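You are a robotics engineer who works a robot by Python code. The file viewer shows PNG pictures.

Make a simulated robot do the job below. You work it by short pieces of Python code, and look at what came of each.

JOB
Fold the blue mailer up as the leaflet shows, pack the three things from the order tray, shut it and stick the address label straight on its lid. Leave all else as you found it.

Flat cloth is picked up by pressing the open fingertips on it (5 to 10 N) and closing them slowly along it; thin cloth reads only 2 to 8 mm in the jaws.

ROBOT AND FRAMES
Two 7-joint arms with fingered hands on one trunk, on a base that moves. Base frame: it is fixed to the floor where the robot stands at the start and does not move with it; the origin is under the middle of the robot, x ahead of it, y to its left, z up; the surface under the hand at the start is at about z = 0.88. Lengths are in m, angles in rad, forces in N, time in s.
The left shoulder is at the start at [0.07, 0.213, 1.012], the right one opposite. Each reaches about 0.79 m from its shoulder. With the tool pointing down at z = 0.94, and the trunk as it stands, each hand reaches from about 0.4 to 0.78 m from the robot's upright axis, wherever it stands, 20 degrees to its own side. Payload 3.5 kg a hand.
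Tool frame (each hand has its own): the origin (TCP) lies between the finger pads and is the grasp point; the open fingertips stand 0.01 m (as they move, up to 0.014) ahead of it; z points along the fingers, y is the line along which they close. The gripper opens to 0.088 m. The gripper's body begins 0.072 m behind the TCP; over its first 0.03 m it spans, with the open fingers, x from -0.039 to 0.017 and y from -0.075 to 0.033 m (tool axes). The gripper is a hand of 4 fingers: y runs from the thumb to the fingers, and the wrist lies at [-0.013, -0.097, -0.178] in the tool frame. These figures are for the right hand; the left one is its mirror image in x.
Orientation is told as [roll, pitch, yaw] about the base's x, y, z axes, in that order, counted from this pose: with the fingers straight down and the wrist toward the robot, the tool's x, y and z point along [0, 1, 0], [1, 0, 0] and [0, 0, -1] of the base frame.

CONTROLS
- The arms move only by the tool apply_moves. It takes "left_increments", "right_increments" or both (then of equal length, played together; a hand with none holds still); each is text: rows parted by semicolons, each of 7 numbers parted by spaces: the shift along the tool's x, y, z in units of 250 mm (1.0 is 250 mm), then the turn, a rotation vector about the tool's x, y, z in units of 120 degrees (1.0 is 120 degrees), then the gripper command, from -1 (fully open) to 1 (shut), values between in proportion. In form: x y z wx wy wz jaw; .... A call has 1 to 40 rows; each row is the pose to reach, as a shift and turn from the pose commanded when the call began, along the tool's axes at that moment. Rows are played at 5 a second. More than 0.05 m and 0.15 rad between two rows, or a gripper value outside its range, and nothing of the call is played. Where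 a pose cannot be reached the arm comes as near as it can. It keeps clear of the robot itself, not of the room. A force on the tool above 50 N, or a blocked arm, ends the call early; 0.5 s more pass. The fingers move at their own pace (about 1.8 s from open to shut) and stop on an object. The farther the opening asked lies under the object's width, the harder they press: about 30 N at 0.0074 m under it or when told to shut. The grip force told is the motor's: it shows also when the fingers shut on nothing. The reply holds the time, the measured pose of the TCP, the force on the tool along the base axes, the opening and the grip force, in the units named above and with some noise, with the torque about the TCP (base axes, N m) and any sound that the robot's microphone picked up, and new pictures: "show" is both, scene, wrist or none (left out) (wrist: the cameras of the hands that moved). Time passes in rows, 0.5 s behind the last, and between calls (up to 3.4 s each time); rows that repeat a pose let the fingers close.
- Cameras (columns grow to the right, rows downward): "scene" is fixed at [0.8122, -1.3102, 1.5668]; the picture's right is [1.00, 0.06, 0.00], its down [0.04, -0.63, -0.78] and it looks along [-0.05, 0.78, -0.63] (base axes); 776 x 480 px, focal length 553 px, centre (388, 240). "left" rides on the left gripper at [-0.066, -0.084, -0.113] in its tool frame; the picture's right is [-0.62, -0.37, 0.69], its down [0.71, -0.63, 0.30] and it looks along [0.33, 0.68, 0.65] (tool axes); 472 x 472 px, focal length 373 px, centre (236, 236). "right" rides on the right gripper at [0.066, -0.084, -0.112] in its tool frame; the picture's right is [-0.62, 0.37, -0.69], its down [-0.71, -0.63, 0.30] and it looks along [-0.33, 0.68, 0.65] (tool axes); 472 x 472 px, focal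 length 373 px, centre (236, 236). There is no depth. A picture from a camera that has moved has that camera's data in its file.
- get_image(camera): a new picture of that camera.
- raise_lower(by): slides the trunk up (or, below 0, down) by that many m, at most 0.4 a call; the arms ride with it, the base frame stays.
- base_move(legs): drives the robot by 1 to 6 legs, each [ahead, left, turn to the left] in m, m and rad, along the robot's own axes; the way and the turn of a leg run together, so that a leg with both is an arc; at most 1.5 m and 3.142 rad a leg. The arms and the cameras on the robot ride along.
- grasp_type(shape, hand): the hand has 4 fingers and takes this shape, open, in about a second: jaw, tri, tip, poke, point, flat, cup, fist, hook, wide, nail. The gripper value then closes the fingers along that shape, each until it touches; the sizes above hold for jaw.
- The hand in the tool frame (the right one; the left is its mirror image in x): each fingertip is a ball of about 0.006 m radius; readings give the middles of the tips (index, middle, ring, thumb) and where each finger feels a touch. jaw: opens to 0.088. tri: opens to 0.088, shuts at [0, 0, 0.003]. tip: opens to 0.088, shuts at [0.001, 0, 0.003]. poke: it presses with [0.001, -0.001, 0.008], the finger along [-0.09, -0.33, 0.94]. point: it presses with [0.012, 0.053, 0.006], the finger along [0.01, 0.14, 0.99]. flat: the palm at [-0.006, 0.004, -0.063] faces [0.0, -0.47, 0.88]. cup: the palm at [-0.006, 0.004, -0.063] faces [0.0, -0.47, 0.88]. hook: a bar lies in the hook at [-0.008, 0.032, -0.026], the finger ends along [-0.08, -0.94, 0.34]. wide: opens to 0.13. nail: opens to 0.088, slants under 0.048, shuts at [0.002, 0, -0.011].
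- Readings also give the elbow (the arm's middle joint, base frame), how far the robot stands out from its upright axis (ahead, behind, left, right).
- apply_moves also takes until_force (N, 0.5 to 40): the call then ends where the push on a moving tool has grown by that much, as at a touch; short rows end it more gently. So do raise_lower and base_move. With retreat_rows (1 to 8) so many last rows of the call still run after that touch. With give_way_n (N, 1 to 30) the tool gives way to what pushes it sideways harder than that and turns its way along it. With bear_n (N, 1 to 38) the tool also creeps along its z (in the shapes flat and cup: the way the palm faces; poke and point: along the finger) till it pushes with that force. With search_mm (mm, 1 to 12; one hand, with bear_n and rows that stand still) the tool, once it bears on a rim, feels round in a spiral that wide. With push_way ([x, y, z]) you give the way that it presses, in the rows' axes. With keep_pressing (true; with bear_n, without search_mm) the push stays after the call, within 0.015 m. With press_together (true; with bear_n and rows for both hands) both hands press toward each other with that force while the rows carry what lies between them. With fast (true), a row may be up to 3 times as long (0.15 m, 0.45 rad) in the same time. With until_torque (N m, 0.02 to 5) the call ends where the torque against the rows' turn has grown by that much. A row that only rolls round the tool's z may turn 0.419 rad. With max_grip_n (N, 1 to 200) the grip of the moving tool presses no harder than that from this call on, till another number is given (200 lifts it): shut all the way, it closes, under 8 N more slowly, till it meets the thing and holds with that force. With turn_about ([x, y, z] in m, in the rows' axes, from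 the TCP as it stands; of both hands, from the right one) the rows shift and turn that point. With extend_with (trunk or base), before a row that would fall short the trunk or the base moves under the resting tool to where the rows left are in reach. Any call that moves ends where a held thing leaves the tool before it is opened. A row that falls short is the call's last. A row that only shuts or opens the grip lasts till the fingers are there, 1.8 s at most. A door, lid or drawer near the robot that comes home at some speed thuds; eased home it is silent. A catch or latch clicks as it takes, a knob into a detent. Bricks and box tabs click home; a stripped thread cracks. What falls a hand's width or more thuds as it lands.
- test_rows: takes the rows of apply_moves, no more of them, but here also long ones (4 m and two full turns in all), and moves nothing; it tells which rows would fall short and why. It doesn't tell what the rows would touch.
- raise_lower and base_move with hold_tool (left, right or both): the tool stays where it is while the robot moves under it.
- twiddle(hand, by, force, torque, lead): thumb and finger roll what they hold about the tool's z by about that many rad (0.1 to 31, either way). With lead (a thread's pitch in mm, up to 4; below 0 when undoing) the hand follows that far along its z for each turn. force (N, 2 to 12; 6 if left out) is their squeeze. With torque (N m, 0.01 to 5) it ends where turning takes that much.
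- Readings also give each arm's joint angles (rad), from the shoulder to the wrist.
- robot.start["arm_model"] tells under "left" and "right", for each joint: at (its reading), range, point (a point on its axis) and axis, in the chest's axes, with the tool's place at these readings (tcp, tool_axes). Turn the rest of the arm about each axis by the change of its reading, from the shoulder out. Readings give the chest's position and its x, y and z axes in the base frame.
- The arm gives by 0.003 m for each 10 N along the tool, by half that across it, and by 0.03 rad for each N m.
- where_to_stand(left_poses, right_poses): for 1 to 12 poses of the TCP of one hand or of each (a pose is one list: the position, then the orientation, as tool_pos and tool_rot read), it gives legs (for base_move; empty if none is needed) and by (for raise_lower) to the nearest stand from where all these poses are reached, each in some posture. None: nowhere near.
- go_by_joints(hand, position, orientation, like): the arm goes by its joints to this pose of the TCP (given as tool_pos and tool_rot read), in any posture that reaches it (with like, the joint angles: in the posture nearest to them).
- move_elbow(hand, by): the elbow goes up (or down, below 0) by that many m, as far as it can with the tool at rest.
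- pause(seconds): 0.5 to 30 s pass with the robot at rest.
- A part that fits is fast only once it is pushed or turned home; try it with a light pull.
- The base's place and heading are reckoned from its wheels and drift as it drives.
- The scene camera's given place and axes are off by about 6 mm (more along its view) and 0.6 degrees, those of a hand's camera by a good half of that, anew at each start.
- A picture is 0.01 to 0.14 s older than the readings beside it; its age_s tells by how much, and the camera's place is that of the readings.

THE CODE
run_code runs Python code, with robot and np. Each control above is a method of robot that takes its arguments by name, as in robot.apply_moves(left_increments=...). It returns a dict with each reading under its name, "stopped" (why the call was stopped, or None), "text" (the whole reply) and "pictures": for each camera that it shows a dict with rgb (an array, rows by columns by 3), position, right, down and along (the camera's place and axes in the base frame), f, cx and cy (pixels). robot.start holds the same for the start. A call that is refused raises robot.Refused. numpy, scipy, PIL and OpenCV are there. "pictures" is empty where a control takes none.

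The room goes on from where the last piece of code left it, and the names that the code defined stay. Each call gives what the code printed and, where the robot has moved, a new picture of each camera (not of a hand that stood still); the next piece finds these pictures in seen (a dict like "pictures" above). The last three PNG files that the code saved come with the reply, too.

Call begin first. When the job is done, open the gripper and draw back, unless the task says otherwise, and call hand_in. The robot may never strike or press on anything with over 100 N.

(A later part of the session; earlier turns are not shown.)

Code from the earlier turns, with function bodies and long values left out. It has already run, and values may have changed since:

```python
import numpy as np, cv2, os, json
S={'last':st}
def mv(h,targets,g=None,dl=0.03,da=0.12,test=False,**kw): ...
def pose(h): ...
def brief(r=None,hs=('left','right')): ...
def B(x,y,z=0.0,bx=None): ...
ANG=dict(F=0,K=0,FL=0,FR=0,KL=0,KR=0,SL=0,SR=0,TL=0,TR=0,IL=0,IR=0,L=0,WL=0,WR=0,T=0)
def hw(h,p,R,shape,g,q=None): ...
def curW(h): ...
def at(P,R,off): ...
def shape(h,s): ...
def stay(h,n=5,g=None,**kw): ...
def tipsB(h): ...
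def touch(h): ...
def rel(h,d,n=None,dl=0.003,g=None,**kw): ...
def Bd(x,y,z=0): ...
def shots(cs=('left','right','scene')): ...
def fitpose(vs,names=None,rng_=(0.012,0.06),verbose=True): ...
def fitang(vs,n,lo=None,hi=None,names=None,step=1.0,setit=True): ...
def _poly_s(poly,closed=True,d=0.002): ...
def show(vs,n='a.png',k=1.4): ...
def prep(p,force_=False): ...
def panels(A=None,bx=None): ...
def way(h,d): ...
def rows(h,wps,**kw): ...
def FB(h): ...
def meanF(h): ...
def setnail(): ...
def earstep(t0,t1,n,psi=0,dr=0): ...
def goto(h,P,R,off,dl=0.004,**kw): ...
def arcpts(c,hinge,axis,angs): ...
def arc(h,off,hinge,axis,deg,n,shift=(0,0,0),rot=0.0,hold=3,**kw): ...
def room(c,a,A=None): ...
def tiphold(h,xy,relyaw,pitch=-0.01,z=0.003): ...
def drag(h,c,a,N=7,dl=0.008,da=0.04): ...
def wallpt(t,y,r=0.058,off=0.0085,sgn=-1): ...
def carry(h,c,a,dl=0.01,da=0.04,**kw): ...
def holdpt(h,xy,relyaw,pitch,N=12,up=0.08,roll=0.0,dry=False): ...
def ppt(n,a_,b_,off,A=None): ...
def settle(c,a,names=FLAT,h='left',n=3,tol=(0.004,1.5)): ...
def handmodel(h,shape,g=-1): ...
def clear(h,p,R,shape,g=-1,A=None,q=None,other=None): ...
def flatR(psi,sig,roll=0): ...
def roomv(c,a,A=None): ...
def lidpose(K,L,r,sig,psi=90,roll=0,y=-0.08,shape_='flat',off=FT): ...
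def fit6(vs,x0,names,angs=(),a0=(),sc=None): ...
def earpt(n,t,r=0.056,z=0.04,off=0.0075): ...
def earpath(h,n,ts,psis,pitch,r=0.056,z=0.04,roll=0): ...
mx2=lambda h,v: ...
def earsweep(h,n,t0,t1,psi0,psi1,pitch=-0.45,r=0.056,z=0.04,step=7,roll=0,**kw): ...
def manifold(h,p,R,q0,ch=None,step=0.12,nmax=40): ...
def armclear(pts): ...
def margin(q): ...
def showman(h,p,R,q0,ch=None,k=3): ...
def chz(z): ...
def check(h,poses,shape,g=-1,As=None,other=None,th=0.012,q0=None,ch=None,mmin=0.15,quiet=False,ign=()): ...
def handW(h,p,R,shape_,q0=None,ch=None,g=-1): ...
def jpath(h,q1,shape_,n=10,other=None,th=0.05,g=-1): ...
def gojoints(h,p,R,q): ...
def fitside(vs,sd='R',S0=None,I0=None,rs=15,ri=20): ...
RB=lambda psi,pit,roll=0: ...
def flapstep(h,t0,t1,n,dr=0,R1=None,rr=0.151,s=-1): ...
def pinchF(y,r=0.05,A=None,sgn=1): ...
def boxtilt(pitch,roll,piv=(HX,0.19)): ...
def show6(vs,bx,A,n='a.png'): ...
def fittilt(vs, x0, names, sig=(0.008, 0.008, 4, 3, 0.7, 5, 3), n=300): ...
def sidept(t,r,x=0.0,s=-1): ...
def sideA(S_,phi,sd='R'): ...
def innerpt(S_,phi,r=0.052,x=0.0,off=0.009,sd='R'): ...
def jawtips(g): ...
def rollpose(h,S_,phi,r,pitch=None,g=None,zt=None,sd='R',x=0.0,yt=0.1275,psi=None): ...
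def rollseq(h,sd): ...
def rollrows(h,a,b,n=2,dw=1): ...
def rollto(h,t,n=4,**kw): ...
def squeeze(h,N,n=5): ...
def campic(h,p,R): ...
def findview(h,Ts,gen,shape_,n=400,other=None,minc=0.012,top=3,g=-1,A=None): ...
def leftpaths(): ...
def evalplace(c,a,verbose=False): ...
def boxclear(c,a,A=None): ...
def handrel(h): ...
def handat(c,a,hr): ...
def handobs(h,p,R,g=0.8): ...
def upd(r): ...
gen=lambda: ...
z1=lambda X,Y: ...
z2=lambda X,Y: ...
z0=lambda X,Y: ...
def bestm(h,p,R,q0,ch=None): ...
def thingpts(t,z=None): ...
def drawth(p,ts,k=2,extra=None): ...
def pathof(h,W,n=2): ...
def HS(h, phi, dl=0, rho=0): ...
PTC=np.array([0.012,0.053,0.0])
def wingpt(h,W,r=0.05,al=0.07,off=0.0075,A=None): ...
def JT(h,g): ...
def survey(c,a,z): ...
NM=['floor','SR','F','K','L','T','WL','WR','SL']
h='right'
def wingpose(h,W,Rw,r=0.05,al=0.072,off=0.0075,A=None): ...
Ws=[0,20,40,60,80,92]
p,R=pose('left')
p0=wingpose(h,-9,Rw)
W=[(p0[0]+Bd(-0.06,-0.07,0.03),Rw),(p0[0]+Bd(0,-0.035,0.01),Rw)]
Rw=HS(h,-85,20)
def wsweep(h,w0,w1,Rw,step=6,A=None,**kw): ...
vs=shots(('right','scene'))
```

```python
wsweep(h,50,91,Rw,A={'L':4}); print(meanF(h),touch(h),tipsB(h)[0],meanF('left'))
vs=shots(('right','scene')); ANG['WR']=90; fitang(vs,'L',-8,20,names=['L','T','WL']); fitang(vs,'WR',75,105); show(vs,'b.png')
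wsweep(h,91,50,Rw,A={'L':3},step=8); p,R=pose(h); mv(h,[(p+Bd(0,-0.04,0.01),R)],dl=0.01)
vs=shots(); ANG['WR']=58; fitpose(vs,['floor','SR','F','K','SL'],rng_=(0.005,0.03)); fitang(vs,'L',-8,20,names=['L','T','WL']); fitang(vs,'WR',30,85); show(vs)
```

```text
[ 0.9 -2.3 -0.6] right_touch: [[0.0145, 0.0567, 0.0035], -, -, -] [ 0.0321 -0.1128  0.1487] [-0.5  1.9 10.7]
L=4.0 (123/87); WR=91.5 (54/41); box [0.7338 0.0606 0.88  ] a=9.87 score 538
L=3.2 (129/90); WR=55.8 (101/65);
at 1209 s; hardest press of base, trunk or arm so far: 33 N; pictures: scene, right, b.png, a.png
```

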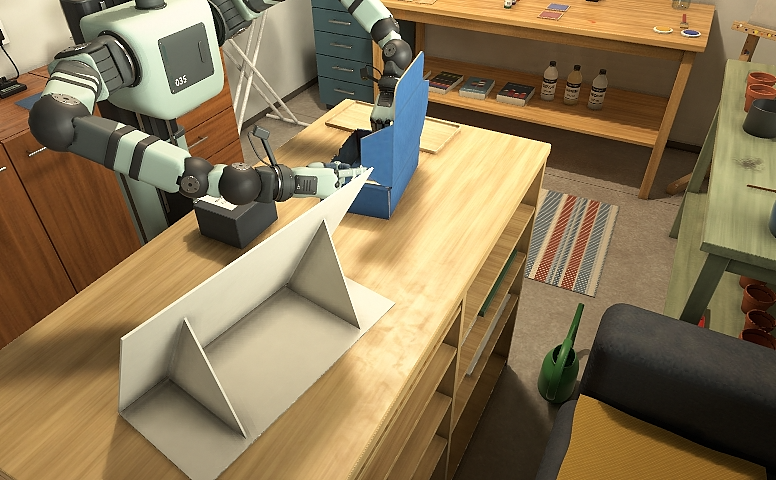

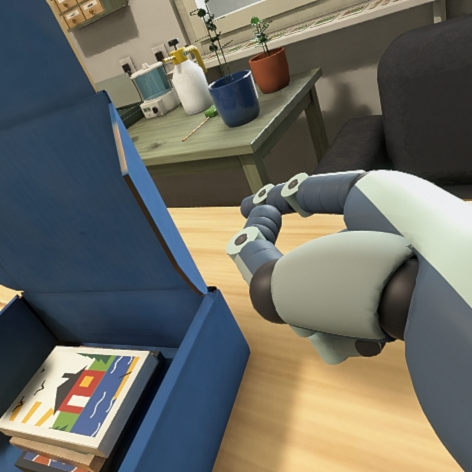

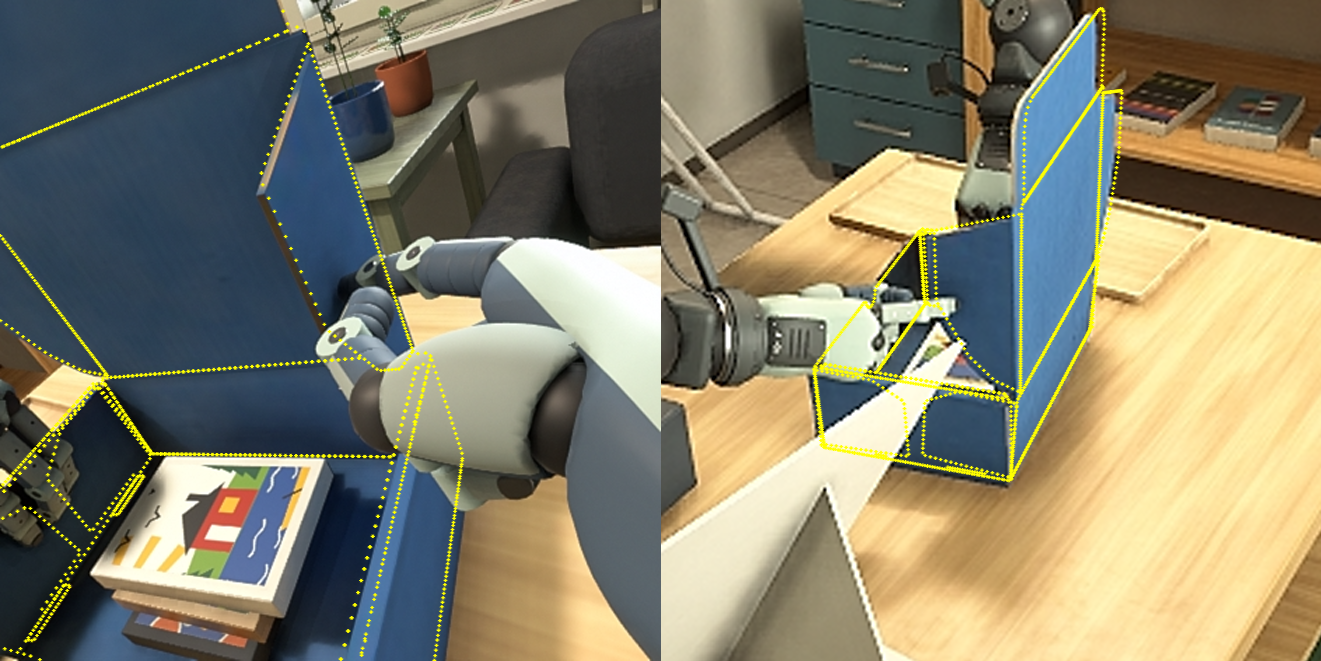

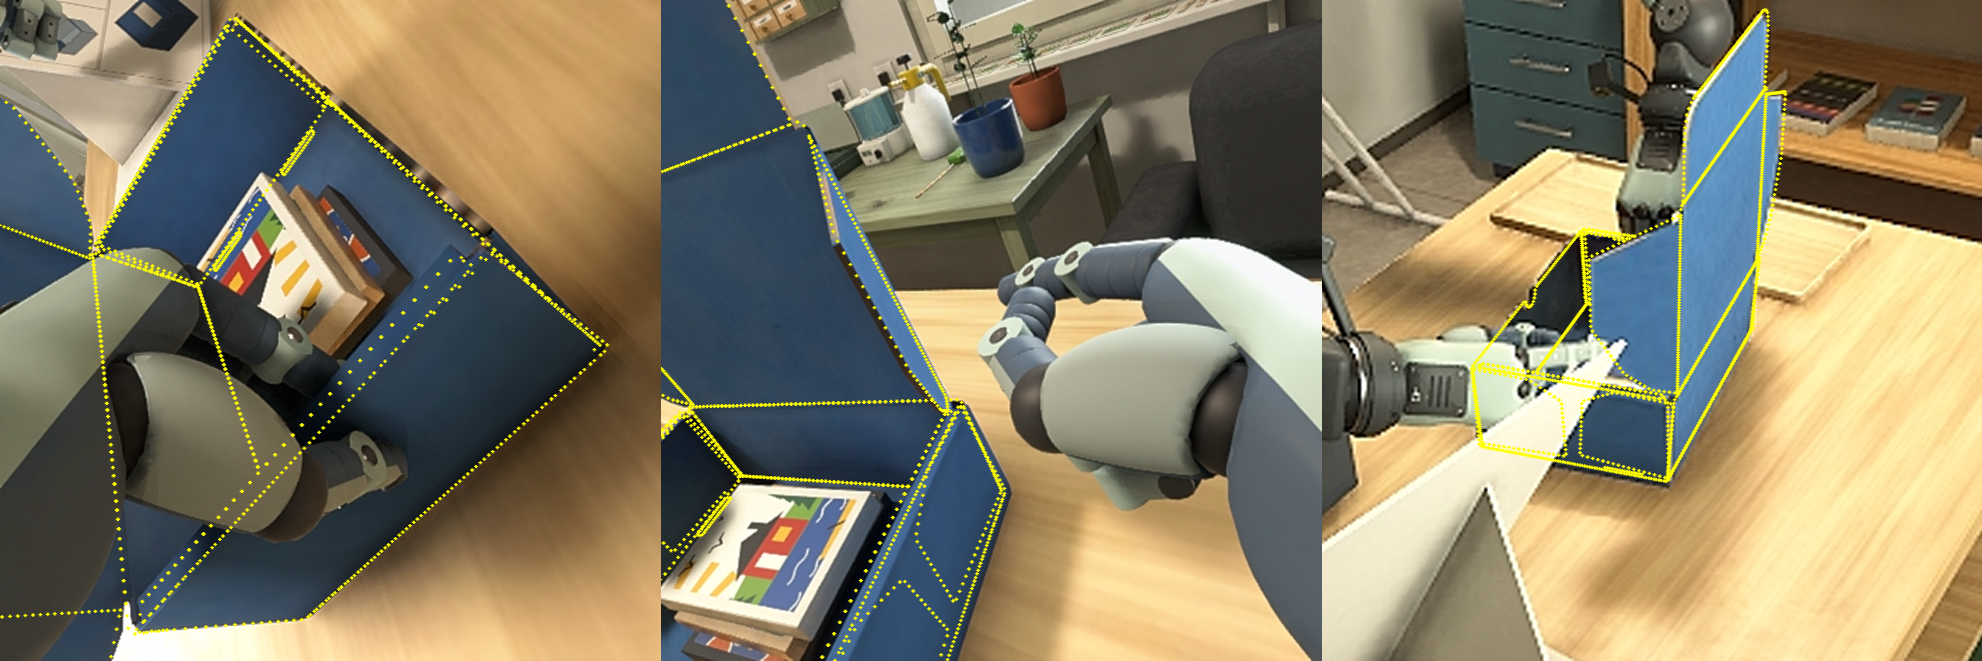

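```python
stay('left',4,0.3,max_grip_n=200); rel('left',[0,0,0.08],dl=0.012)
p,R=pose('left'); Rwl=HS('left',-85,20); p0=wingpose('left',-9,Rwl)
WL_=[(p+Bd(-0.02,0.10,0.02),R),(p0[0]+Bd(-0.06,0.08,0.03),Rwl)]
print(check('left',pathof('left',WL_,3),'jaw',g=0.3,quiet=True),check.mm)
mv('left',WL_,dl=0.025); shape('left','point'); mv('left',[(p0[0]+Bd(0,0.04,0.01),Rwl)],dl=0.02)
vs=shots(); fitpose(vs,NM,rng_=(0.006,0.03)); fitang(vs,'F',80,95); fitang(vs,'K',80,95,names=['K','L','T','WL','WR']); fitang(vs,'L',-8,10,names=['L','T','WL','WR']); fitang(vs,'WL',-10,15); fitang(vs,'WR',45,70); show(vs); print()
pp,Rq=pinchF(-0.04,0.052); p,R=pose('right')
W=[(p+Bd(-0.08,-0.01,0.04),R),(pp+[0,0,0.1],Rq),(pp+[0,0,0.04],Rq),(pp,Rq)]
print(check('right',pathof('right',W,3),'jaw',g=0.3,other=curW('left')))
```

```text
True 0.4737919246411626
box [0.7331 0.0589 0.88  ] a=10.42 score 640
F=86.2 (29/24); K=85.5 (414/262); L=3.2 (263/154); WL=3.8 (68/49); WR=50.0 (91/68); 
0 ok   [1.9, 1.0, 0.9, 1.6, -0.2, -0.4, -0.2] m0.96 arm/disp 106 
1 ok   [1.9, 1.1, 0.9, 1.7, -0.1, -0.4, -0.2] m0.84 arm/disp 116 
2 ok   [2.0, 1.2, 0.9, 1.8, -0.0, -0.4, -0.2] m0.72 arm/disp 131 
3 ok   [2.1, 1.0, 1.0, 1.9, 0.4, -0.1, -0.3] m0.58 arm/disp 172 
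4 ok   [2.2, 0.7, 1.1, 2.0, 0.7, 0.1, -0.3] m0.53 arm/disp 205 
5 ok   [2.3, 0.2, 1.1, 1.9, 1.0, 0.1, -0.1] m0.48 arm/disp 240 
6 ok   [2.3, 0.2, 1.1, 1.9, 1.0, 0.2, -0.1] m0.50 arm/disp 222 
7 ok   [2.2, 0.2, 1.0, 1.9, 0.9, 0.2, -0.1] m0.52 arm/disp 205 
8 ok   [2.2, 0.2, 1.0, 1.9, 0.9, 0.3, -0.1] m0.54 arm/disp 187 
9 ok   [2.2, 0.2, 1.0, 1.9, 0.9, 0.3, -0.1] m0.55 arm/disp 176 
10 ok   [2.1, 0.2, 1.0, 1.9, 0.9, 0.3, -0.1] m0.56 arm/disp 165 
11 ok   [2.1, 0.2, 1.0, 1.9, 0.9, 0.4, -0.1] m0.57 arm/disp 155 
True
at 1221 s; hardest press of base, trunk or arm so far: 33 N; pictures: scene, left, a.png
```

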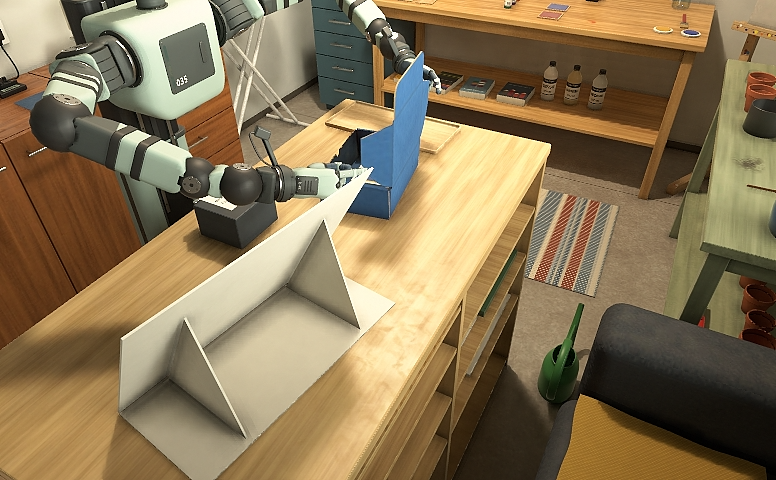

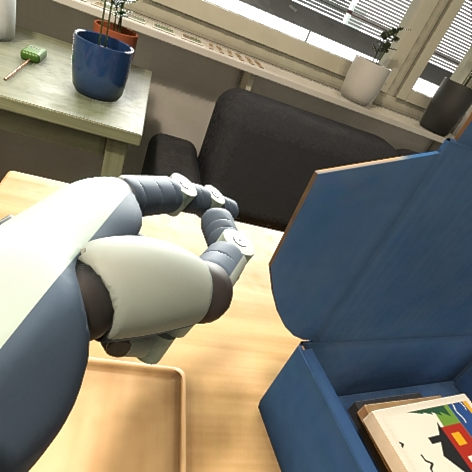

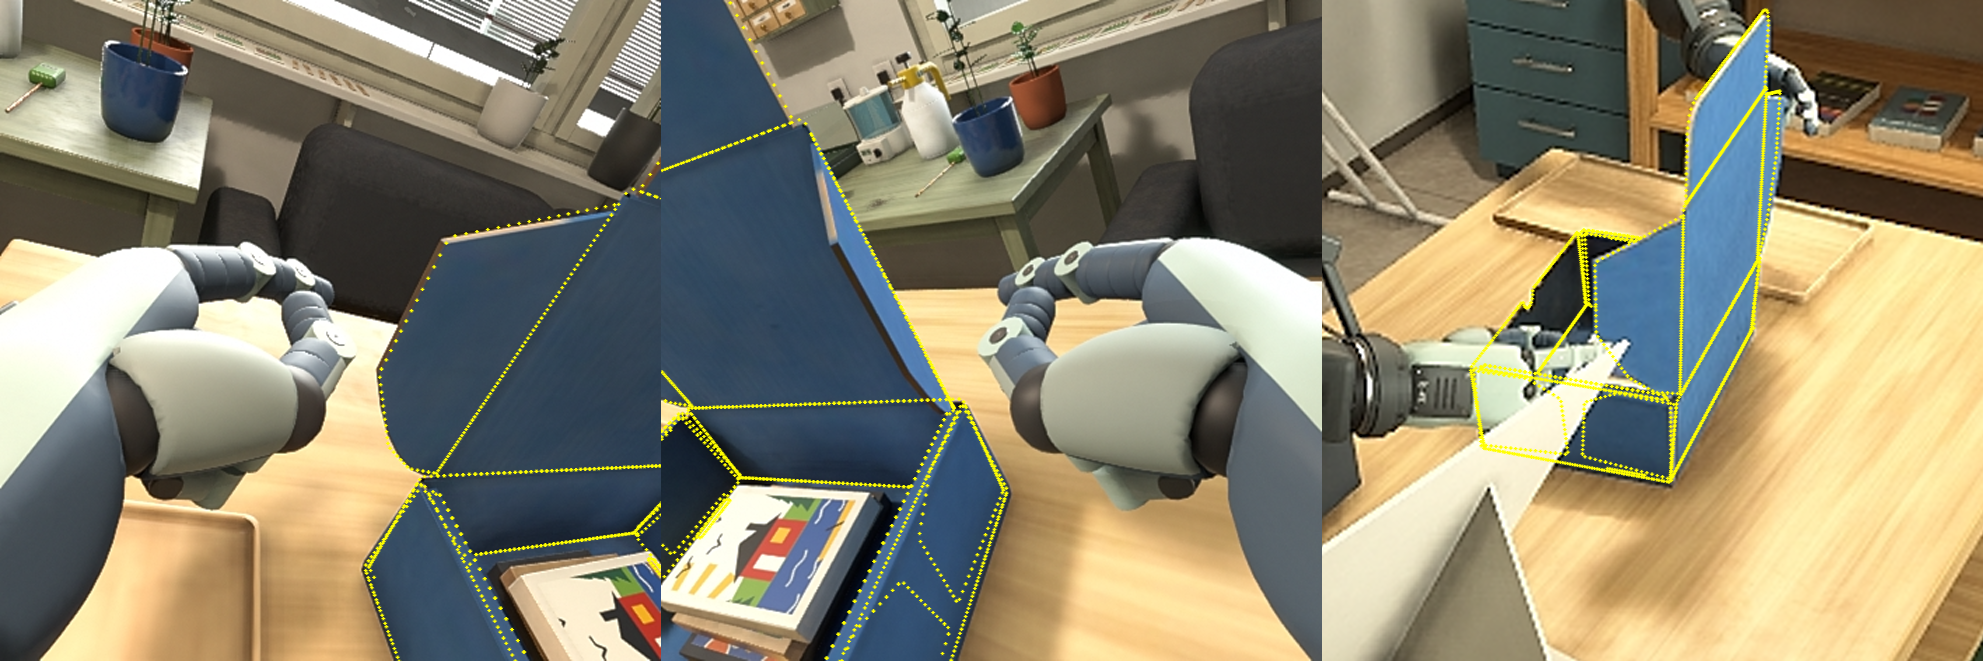

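```python
ANG['WR']=53; ANG['F']=87.5; pp,Rq=pinchF(-0.045,0.052)
mv('right',[W[0],(pp+[0,0,0.1],Rq)],dl=0.025); shape('right','jaw'); mv('right',[(pp+[0,0,0.04],Rq,0.3)],dl=0.012); stay('right',2)
mv('right',[(pp,Rq)],dl=0.005,until_force=4); print(tipsB('right'),S['last']['stopped'])
stay('right',6,1.0,max_grip_n=25); print(tipsB('right'),meanF('right'),touch('right'))
stay('right',10,bear_n=12,keep_pressing=True); brief(hs=('right',)); print(tipsB('right'))
vs=shots(); fitpose(vs,NM,rng_=(0.006,0.03)); show(vs)
```

```text
[[-0.058  -0.0407  0.0517]
 [-0.0584 -0.0548  0.0522]
 [-0.0572 -0.0689  0.0556]
 [-0.1012 -0.0461  0.0517]] None
[[-0.0765 -0.0402  0.0508]
 [-0.0761 -0.0513  0.0509]
 [-0.0759 -0.068   0.053 ]
 [-0.0858 -0.0446  0.0502]] [0.4 0.  0.4] right_touch: [[0.0049, 0.0001, 0.0033], [-0.006, 0.0001, 0.0035], [-0.0228, -0.0002, -0.0003], [0.0018, -0.0031, 0.0022]]
t=1235.3 stop=None
 R p=[0.6628, 0.0001, 0.9326] rpy=[0.002, -0.049, 0.184] F=[-1.0, -0.2, 11.7] gap=0.0000 gf=24.2 q=[2.19, 0.13, 0.84, 1.91, 0.76, 0.3, -0.04]
  > left_mean force: [0.07, 0.18, -0.15]
  > right_mean force: [-1.91, -0.09, 11.26]
  > right_touch: [[0.0051, 0.0003, 0.0035], [-0.0063, 0.0007, 0.0033], [-0.0229, -0.0012, 0.0], [0.0011, -0.0029, 0.0021]]
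[[-0.0762 -0.0399  0.0502]
 [-0.0758 -0.051   0.0503]
 [-0.0766 -0.0682  0.0531]
 [-0.0865 -0.0438  0.0505]]
box [0.73   0.0594 0.88  ] a=10.06 score 553
at 1235 s; hardest press of base, trunk or arm so far: 33 N; pictures: scene, right, a.png
```

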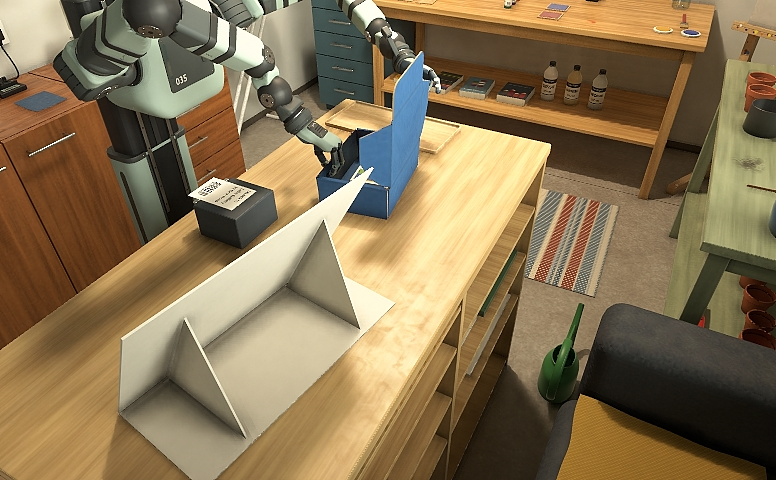

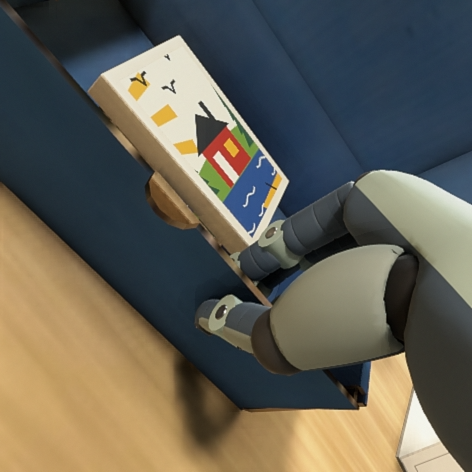

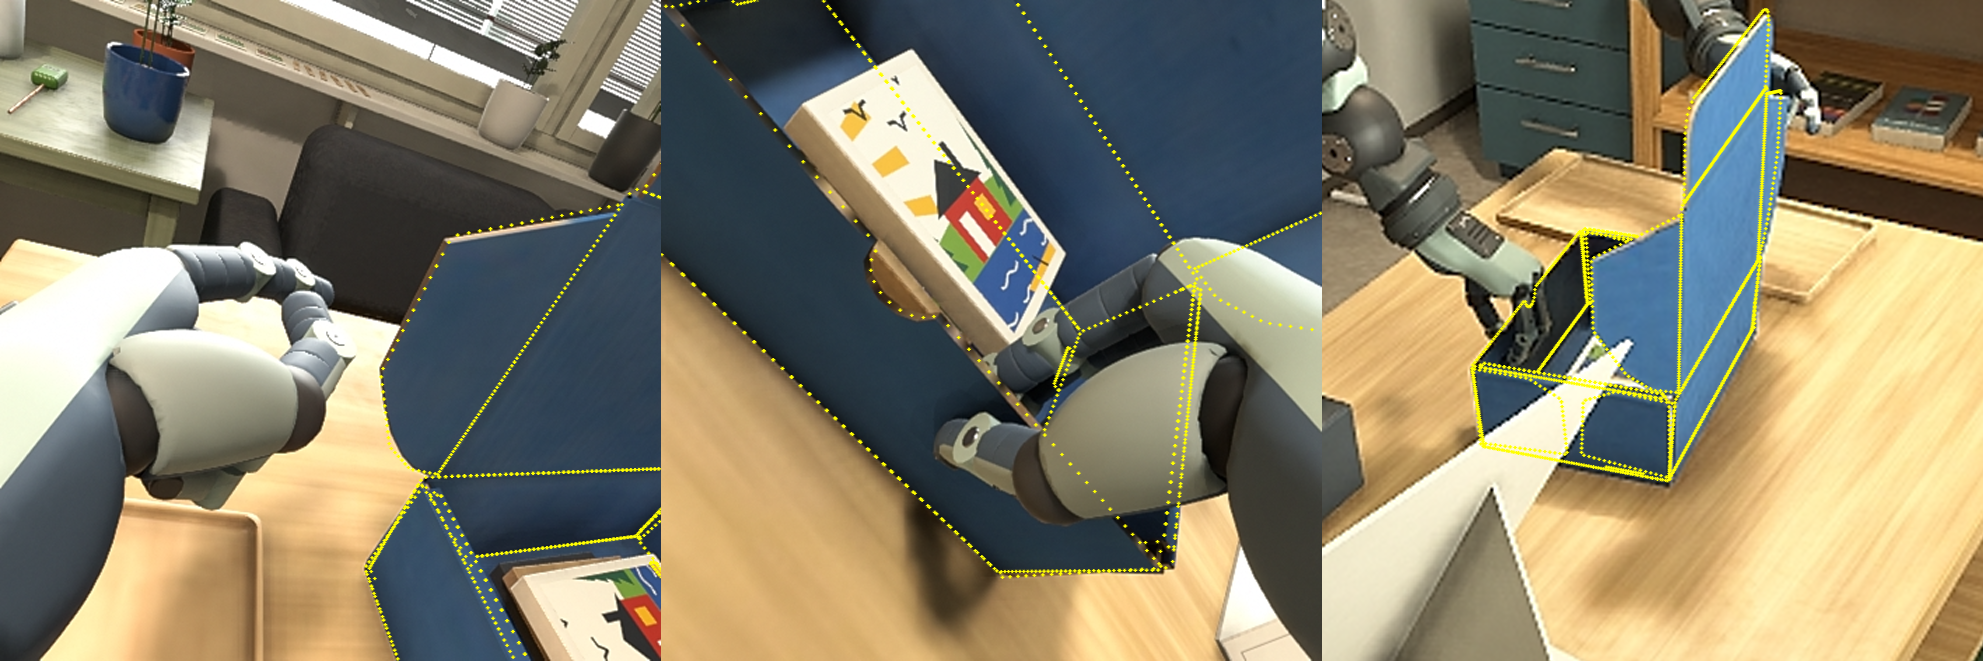

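```python
h='left'; Rwl=HS(h,-85,20); Ws=[-5,20,40,60,80,92]
if check(h,[wingpose(h,w,Rwl) for w in Ws],'point',As=[{'WL':max(w,3)} for w in Ws],other=curW('right')):
    mv(h,[wingpose(h,-5,Rwl)],dl=0.008); print(touch(h))
    wsweep(h,-5,50,Rwl,A={'L':4}); print(meanF(h),touch(h),tipsB(h)[0],meanF('right'))
    wsweep(h,50,91,Rwl,A={'L':5}); print(meanF(h),touch(h),tipsB(h)[0],meanF('right'))
    vs=shots(); ANG['WL']=90; fitang(vs,'L',-8,20,names=['L','T','WR']); fitang(vs,'WL',75,105); show(vs,'b.png')
    wsweep(h,91,50,Rwl,A={'L':4},step=8); p,R=pose(h); mv(h,[(p+Bd(0,0.04,0.01),R)],dl=0.01)
    vs=shots(); ANG['WL']=55; fitpose(vs,['floor','SR','F','K','SL'],rng_=(0.005,0.03)); fitang(vs,'L',-8,20,names=['L','T','WR']); fitang(vs,'WL',30,85); show(vs)
```

```text
0 ok   [2.1, 1.0, 0.5, 1.8, -0.4, 0.0, -0.0] m0.76 arm/tray 134 thumb/WL:5 index/WL:7
1 ok   [2.1, 1.0, 0.5, 1.9, -0.3, 0.0, -0.1] m0.65 arm/tray 134 index/WL:2 thumb/WL:9
2 ok   [2.1, 1.1, 0.6, 1.9, -0.3, 0.1, -0.2] m0.57 arm/tray 135 index/WL:1 thumb/WL:9
3 ok   [2.1, 1.1, 0.6, 2.0, -0.3, 0.1, -0.2] m0.51 arm/tray 135 index/WL:1
4 ok   [2.0, 1.1, 0.7, 2.0, -0.2, 0.2, -0.2] m0.47 arm/tray 135 index/WL:-0
5 ok   [2.0, 1.1, 0.7, 2.1, -0.2, 0.2, -0.2] m0.46 arm/tray 135 index/WL:-0
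left_touch: [[-0.0122, 0.0432, -0.0142], -, -, -]
[ 2.4  2.7 -0.2] left_touch: [[-0.0115, 0.0483, 0.0009], -, -, -] [0.0505 0.148  0.1469] [-2.2  0.5 11.6]
[ 0.6  2.5 -0. ] left_touch: [[-0.0153, 0.0547, 0.0037], -, -, -] [0.0331 0.1136 0.148 ] [-1.4  0.7 10.6]
L=14.0 (155/69); WL=90.2 (44/35); box [0.7303 0.0603 0.88  ] a=9.60 score 456
L=9.5 (130/64); WL=50.0 (47/24);
at 1247 s; hardest press of base, trunk or arm so far: 33 N; pictures: scene, left, b.png, a.png
```

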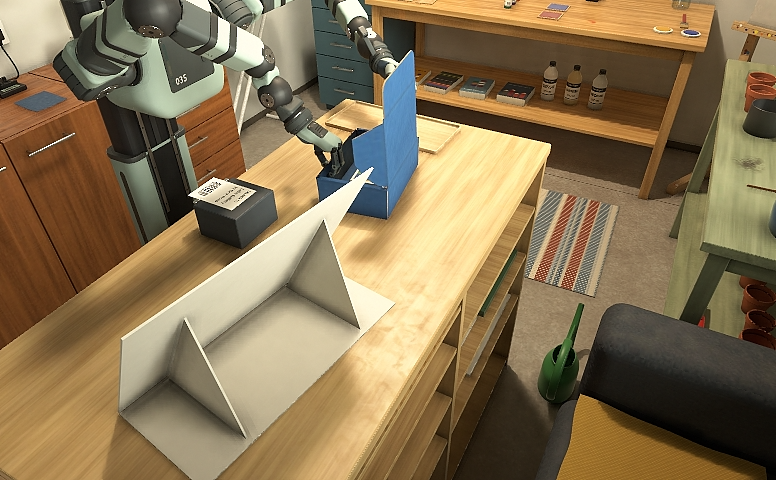

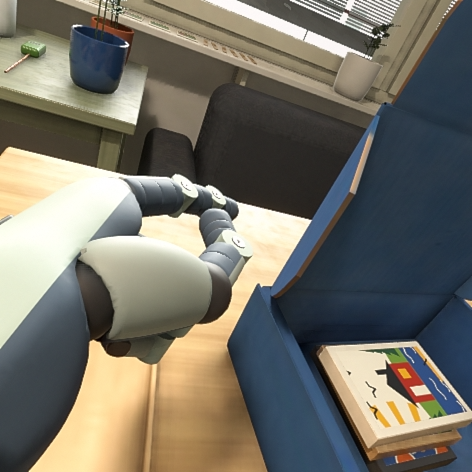

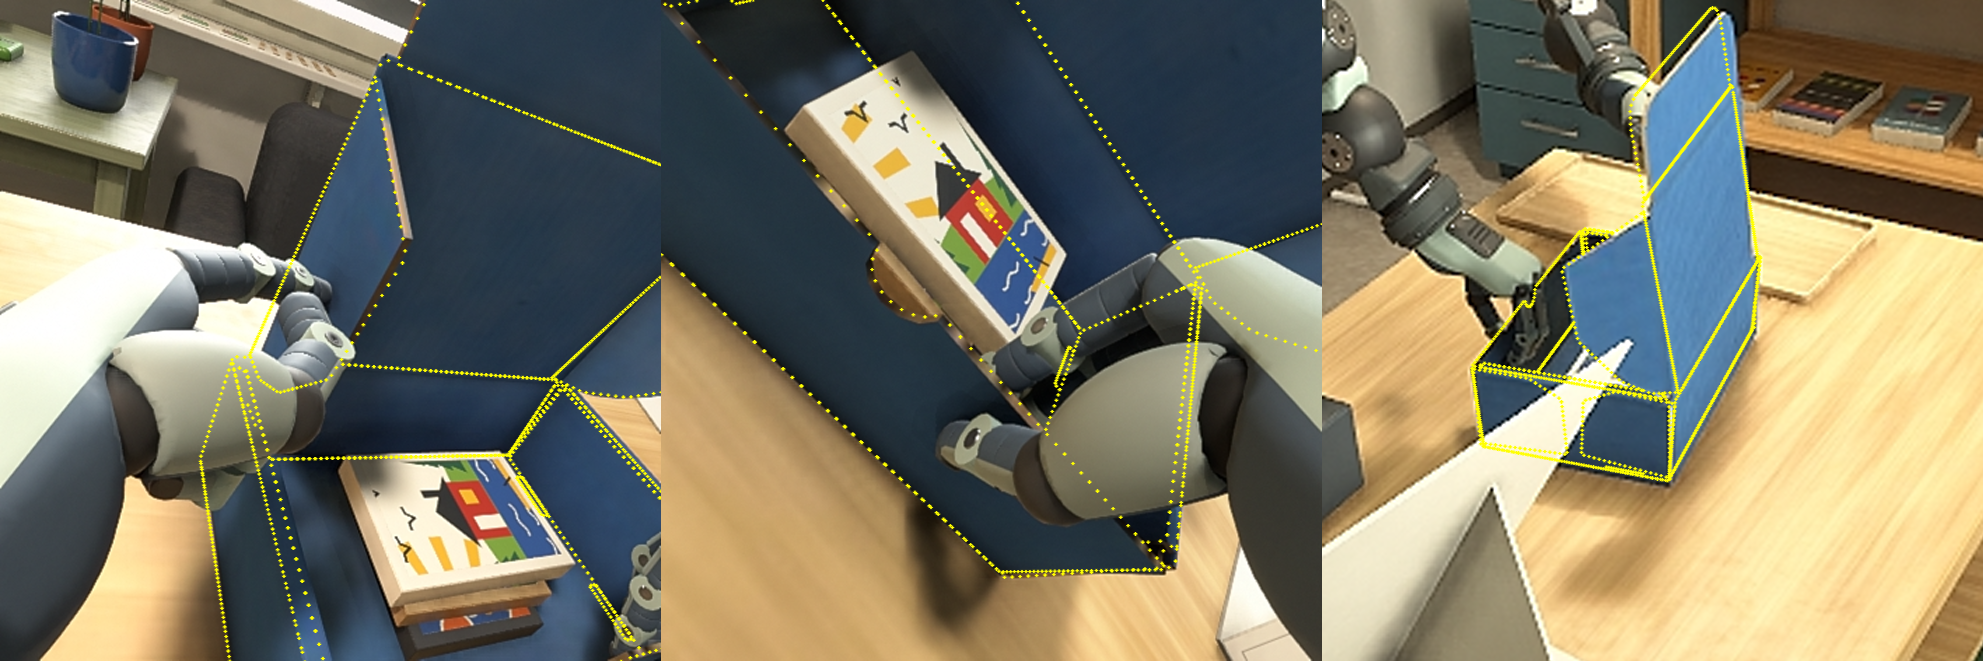

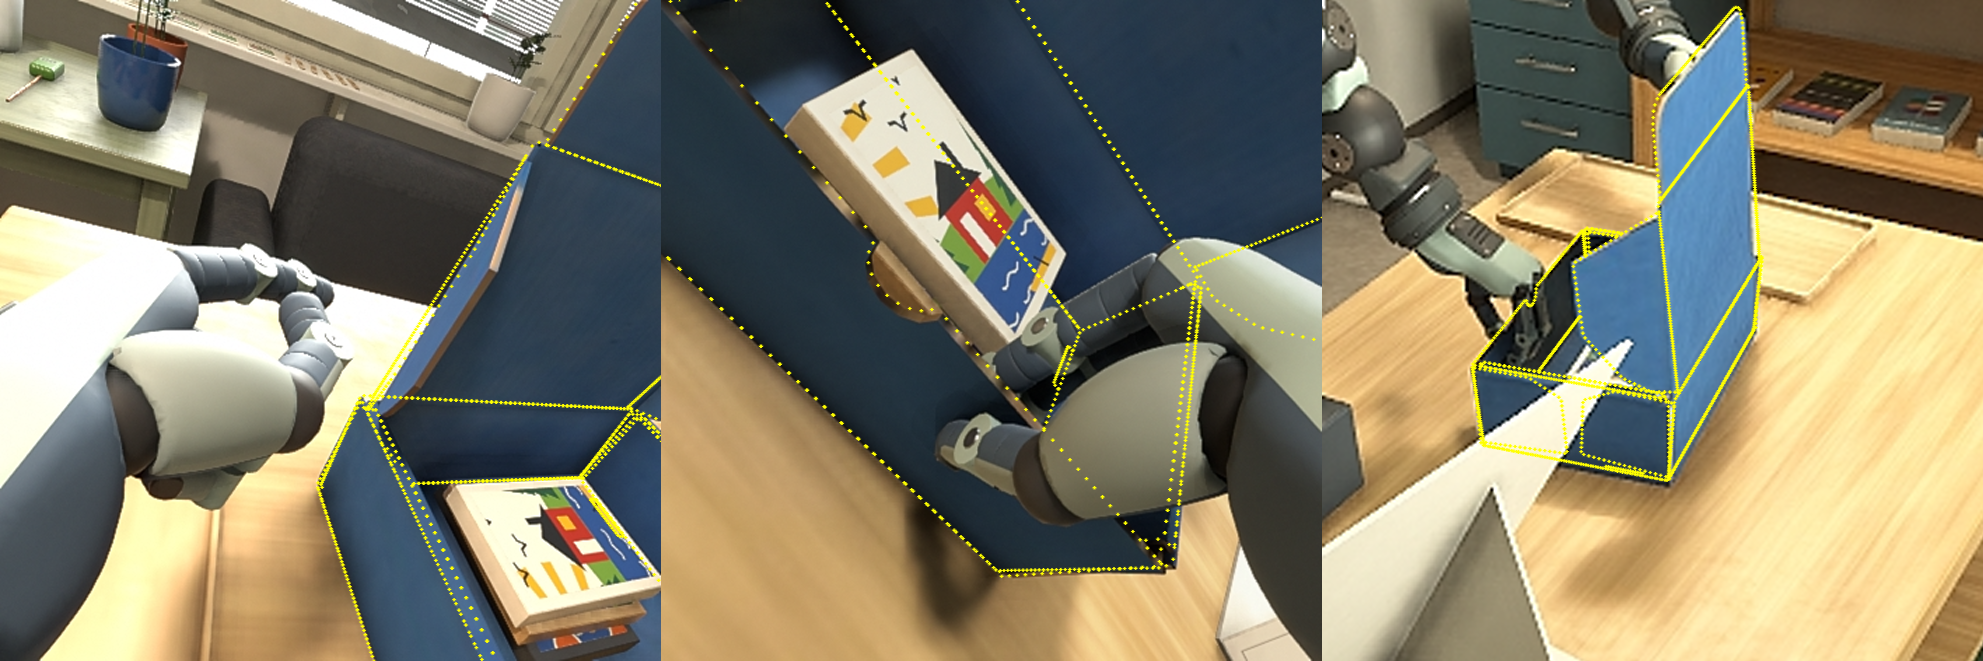

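```python
stay('right',4,0.3,max_grip_n=200); rel('right',[0,0,0.09],dl=0.012); p,R=pose('right'); mv('right',[(B(-0.10,-0.09,0.24),R)]); shape('right','point')
vs=shots(); fitpose(vs,NM,rng_=(0.005,0.03)); fitang(vs,'K',80,95,names=['K','L','T','WL','WR']); fitang(vs,'L',-8,20,names=['L','T','WL','WR']); fitang(vs,'T',-10,10); fitang(vs,'WR',40,70); show(vs); print()
def tuckpose(T,L,R,r=0.053,y=-0.0,off=0.0075,o=None): return at(ppt('T',r,y,-off,{'L':L,'T':T}),R,PTC if o is None else o)
for phi,dl_,psi,pit in [(-55,-10,10,0),(-45,-10,20,0),(-60,-5,0,-0.15)]:
    print('---',phi,dl_,psi,pit)
    an=at(ppt('L',0.13,0.01,0.0072,{'L':10}),HS('left',phi,dl_),mx2('left',PTC))
    check('left',[an],'point',As={'L':10,'T':95},th=0.02); oL=hw('left',an[0],an[1],'point',-1,check.q)
    Ts=[-12,20,55,92]
    check('right',[tuckpose(T,10,RB(psi,pit)) for T in Ts],'point',As=[{'L':10,'T':max(T,0)} for T in Ts],other=oL,th=0.03)
```

```text
box [0.7326 0.0577 0.88  ] a=9.50 score 756
K=85.5 (392/275); L=9.5 (245/120); T=-0.5 (63/49); WR=63.8 (53/48); 
--- -55 -10 10 0
0 ok   [1.5, 0.4, 1.0, 1.8, -1.3, 1.1, -0.6] m0.18 arm/table 57 index/L:-3 thumb/T:3 index/T:14 palm/T:19
0 ok   [2.3, -0.1, 0.9, 1.0, 0.8, -0.6, -0.6] m0.32 arm/disp 260 thumb/T:1 mid/T:4 index/T:13
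1 ok   [2.4, 0.0, 1.0, 1.2, 0.9, -0.5, -0.6] m0.42 arm/disp 264 index/T:2 thumb/T:10 mid/T:11
2 ok   [2.4, 0.1, 1.1, 1.4, 0.9, -0.3, -0.5] m0.52 arm/disp 264 index/T:0 thumb/T:16 mid/T:19
3 ok   [2.4, 0.2, 1.1, 1.5, 0.9, -0.2, -0.5] m0.53 arm/disp 262 index/T:-1 index/o.thumb:10 thumb/T:26 mid/T:29
--- -45 -10 20 0
0 ok   [1.8, 0.1, 0.6, 1.7, -1.0, 1.6, 0.1] m0.42 arm/table 103 index/L:-2 thumb/T:3 index/T:14 palm/T:20
0 ok   [2.3, -0.0, 0.9, 0.9, 0.7, -0.6, -0.8] m0.37 arm/disp 259 thumb/T:1 mid/T:4 index/T:13
1 ok   [2.4, 0.1, 1.0, 1.2, 0.8, -0.5, -0.7] m0.48 arm/disp 262 index/T:2 mid/T:9 thumb/T:9
2 ok   [2.4, 0.2, 1.1, 1.4, 0.9, -0.4, -0.7] m0.58 arm/disp 262 index/T:0 thumb/T:16 mid/T:18
3 ok   [2.3, 0.2, 1.1, 1.5, 0.9, -0.3, -0.7] m0.60 arm/disp 260 index/T:-1 index/o.thumb:10 thumb/T:26 mid/T:28
--- -60 -5 0 -0.15
0 ok   [1.7, 0.5, 0.9, 1.9, -1.0, 1.1, -0.3] m0.47 arm/table 96 index/L:-2 thumb/T:0 index/T:12 palm/T:12
0 ok   [2.4, -0.0, 1.0, 1.2, 0.9, -0.2, -0.4] m0.37 arm/disp 262 thumb/T:1 mid/T:5 index/T:10
1 ok   [2.4, 0.0, 1.1, 1.4, 1.0, -0.2, -0.3] m0.44 arm/disp 265 index/T:2 thumb/T:10 mid/T:14
2 ok   [2.4, 0.1, 1.1, 1.5, 1.0, -0.1, -0.2] m0.46 arm/disp 265 index/T:0 thumb/T:14 mid/T:18
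3 ok   [2.4, 0.1, 1.1, 1.7, 1.0, 0.0, -0.2] m0.47 arm/disp 263 index/T:-1 index/o.thumb:10 thumb/T:24 thumb/o.thumb:26 mid/T:28
at 1254 s; hardest press of base, trunk or arm so far: 33 N; pictures: scene, right, a.png
```

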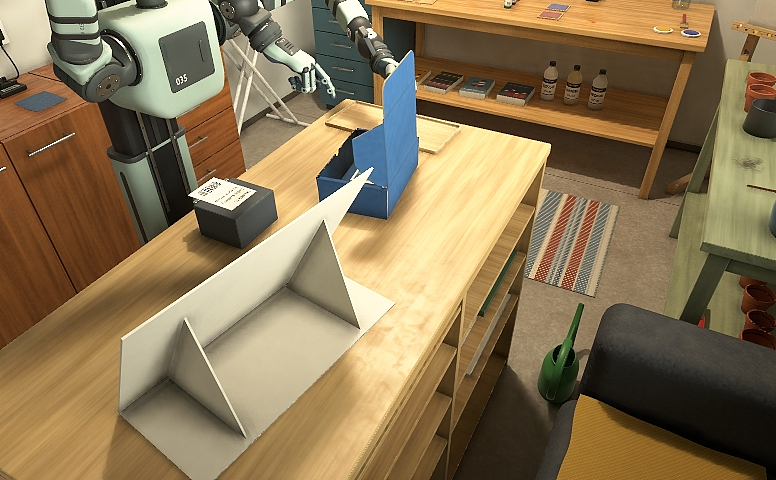

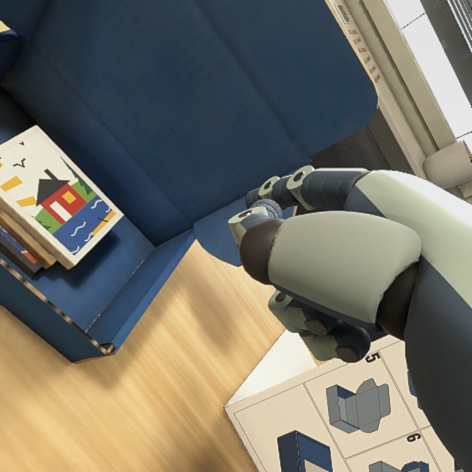

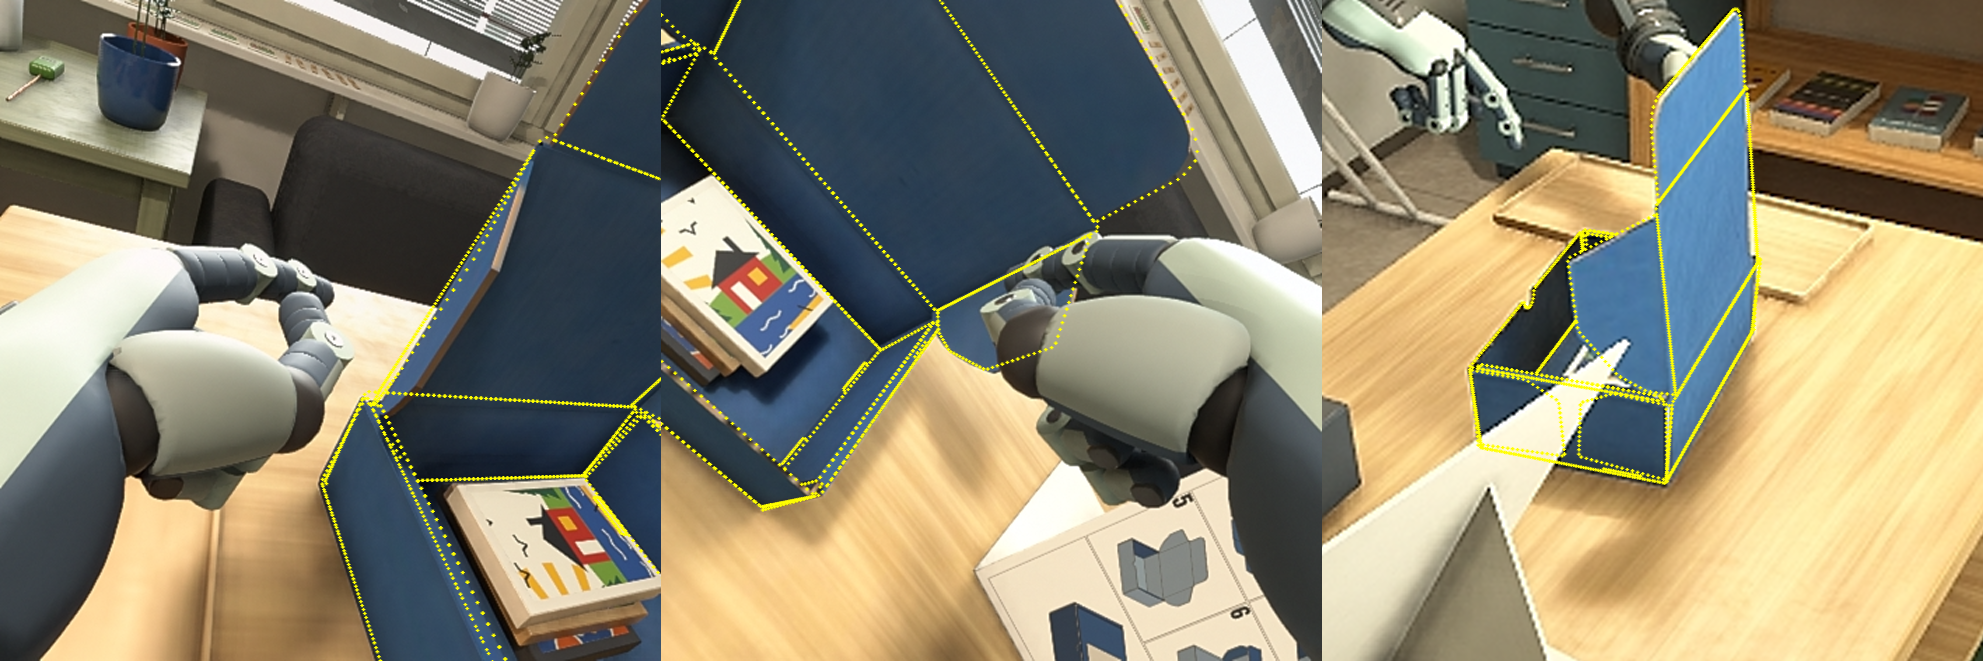

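```python
ANG['WR']=55; ANG['T']=0
print(np.round(S['last']['right_fingertips'],4).tolist(),np.round(S['last']['left_fingertips'],4).tolist())
Ra=HS('left',-58,-4); an=at(ppt('L',0.126,0.005,0.0085,{'L':9.5}),Ra,mx2('left',PTC))
p,R=pose('left')
W=[(p+Bd(-0.075,0.0,0.035),R),(an[0]+Bd(-0.06,0.09,0),Ra),(an[0]+Bd(-0.02,0.0,0),Ra)]
ok=check('left',pathof('left',W,3)+[an],'point',other=curW('right'),th=0.02)
if ok:
    mv('left',W,dl=0.02); stay('left',2); mv('left',[(an[0]+Bd(-0.003,0,0),Ra)],dl=0.004); stay('left',3); brief(); print(tipsB('left'))
```

```text
[[0.0117, 0.0549, -0.0009], [-0.0084, -0.0056, -0.0429], [-0.0207, -0.0084, -0.0487], [0.0149, 0.0273, -0.0237]] [[-0.012, 0.0538, 0.0], [0.0081, -0.0061, -0.0478], [0.0208, -0.0084, -0.0515], [-0.0158, 0.0263, -0.0226]]
0 ok   [2.4, 1.3, 0.4, 2.1, -0.1, 0.0, -0.2] m0.44 arm/tray 155 
1 ok   [2.3, 1.5, 0.7, 2.2, 0.1, 0.0, -0.3] m0.33 arm/tray 167 
2 ok   [2.2, 1.6, 0.9, 2.3, 0.2, 0.1, -0.3] m0.23 arm/tray 178 
3 ok   [2.0, 1.4, 0.8, 2.3, -0.2, 0.4, -0.3] m0.17 arm/tray 155 
4 ok   [1.7, 1.1, 0.8, 2.3, -0.8, 0.7, -0.5] m0.17 arm/tray 111 
5 ok   [1.1, 0.8, 1.4, 2.2, -1.2, 0.9, -1.0] m0.27 arm/tray 63 
6 ok   [1.1, 0.7, 1.5, 2.1, -1.1, 0.9, -1.0] m0.36 arm/tray 62 
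7 ok   [1.1, 0.6, 1.6, 2.0, -1.1, 0.9, -1.0] m0.40 arm/tray 62 
8 ok   [1.1, 0.5, 1.5, 1.9, -1.0, 0.9, -1.0] m0.45 arm/tray 66 index/L:19
9 ok   [1.2, 0.5, 1.5, 1.9, -0.9, 0.9, -0.8] m0.56 arm/table 73 index/L:-1 index/T:19
t=1261.5 stop=None
 L p=[0.7505, 0.038, 1.0667] rpy=[-1.64, 0.0, 0.726] F=[-0.6, 0.1, 0.2] gap=0.0001 gf=0.1 q=[1.4, 0.52, 1.2, 1.88, -1.02, 1.02, -0.63]
 R p=[0.6457, -0.0453, 1.1191] rpy=[-0.003, -0.044, 0.184] F=[-0.5, -0.9, -0.5] gap=0.0806 gf=0.0 q=[2.62, 0.35, 0.97, 1.94, 0.91, -0.16, -0.17]
  > left_mean force: [-0.39, 0.06, -0.33]
  > right_mean force: [-0.08, 0.32, 0.31]
[[ 0.0595  0.0069  0.1987]
 [-0.0158  0.0143  0.1753]
 [-0.0193  0.0155  0.1624]
 [ 0.0238  0.0116  0.1984]]
at 1262 s; hardest press of base, trunk or arm so far: 33 N; pictures: scene, right, left
```

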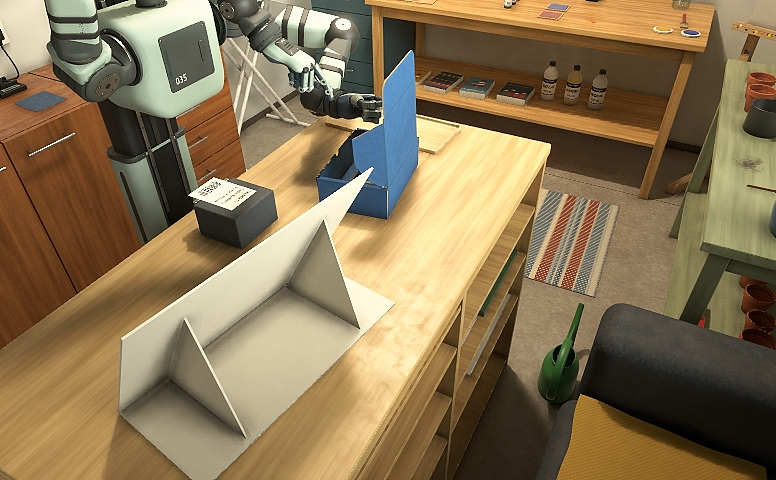

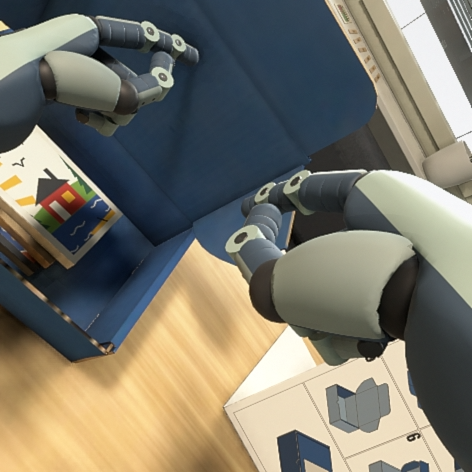

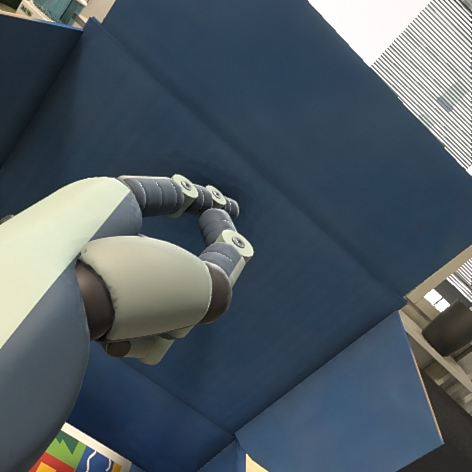

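```python
rel('left',Bd(0.006,0,0),dl=0.002); stay('left',2); print(touch('left'),meanF('left'),tipsB('left')[0])
Rt=RB(5,0.0); ts=tuckpose(-7,9,Rt,y=0.005); p,R=pose('right')
W=[(p+[0,0,0.085],R),(ts[0]+[0,0,0.04],Rt),ts]
ok=check('right',pathof('right',W,3),'point',other=curW('left'),th=0.015)
if ok:
    mv('right',W[:2],dl=0.02); stay('right',2); mv('right',W[2:],dl=0.006); stay('right',2); brief(); print(tipsB('right'))
```

```text
None [-0.3 -0.2  0.1] [0.0653 0.0056 0.1997]
0 ok   [2.6, 0.4, 1.1, 1.9, 1.0, -0.2, -0.3] m0.39 arm/disp 267 
1 ok   [2.6, 0.4, 1.1, 1.8, 1.1, -0.3, -0.3] m0.37 arm/disp 267 
2 ok   [2.6, 0.4, 1.1, 1.7, 1.1, -0.3, -0.4] m0.33 arm/disp 267 
3 ok   [2.6, 0.2, 1.1, 1.5, 1.1, -0.4, -0.4] m0.40 arm/disp 267 
4 ok   [2.5, 0.0, 1.0, 1.2, 1.0, -0.5, -0.5] m0.43 arm/disp 267 
5 ok   [2.4, -0.2, 0.8, 0.8, 0.9, -0.7, -0.6] m0.20 arm/disp 263 
6 ok   [2.4, -0.2, 0.8, 0.9, 0.9, -0.7, -0.5] m0.23 arm/disp 262 index/T:15
7 ok   [2.4, -0.2, 0.9, 0.9, 0.9, -0.6, -0.5] m0.25 arm/disp 262 index/T:11
8 ok   [2.4, -0.1, 0.9, 1.0, 0.9, -0.6, -0.5] m0.27 arm/disp 261 thumb/T:4 mid/T:6 index/T:10
t=1269.5 stop=None
 L p=[0.7567, 0.0391, 1.0678] rpy=[-1.642, 0.0, 0.726] F=[-0.7, 0.3, -0.4] gap=0.0807 gf=0.0 q=[1.4, 0.53, 1.21, 1.87, -0.97, 1.01, -0.59]
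 R p=[0.7623, 0.0507, 1.1583] rpy=[0.006, 0.001, 0.247] F=[0.9, -0.0, -0.4] gap=0.0000 gf=0.1 q=[2.39, -0.14, 0.84, 0.98, 0.83, -0.6, -0.45]
  > left_mean force: [-0.96, -0.03, 0.54]
  > left_touch: [[-0.0079, 0.0582, 0.0046], -, -, -]
  > right_mean force: [0.65, -0.39, 0.23]
  > right_touch: [[0.0117, 0.0436, -0.013], -, -, -]
[[ 0.0805  0.0044  0.2783]
 [ 0.0231 -0.0209  0.3258]
 [ 0.0215 -0.034   0.3304]
 [ 0.0531  0.0054  0.3022]]
at 1269 s; hardest press of base, trunk or arm so far: 33 N; pictures: scene, right, left
```

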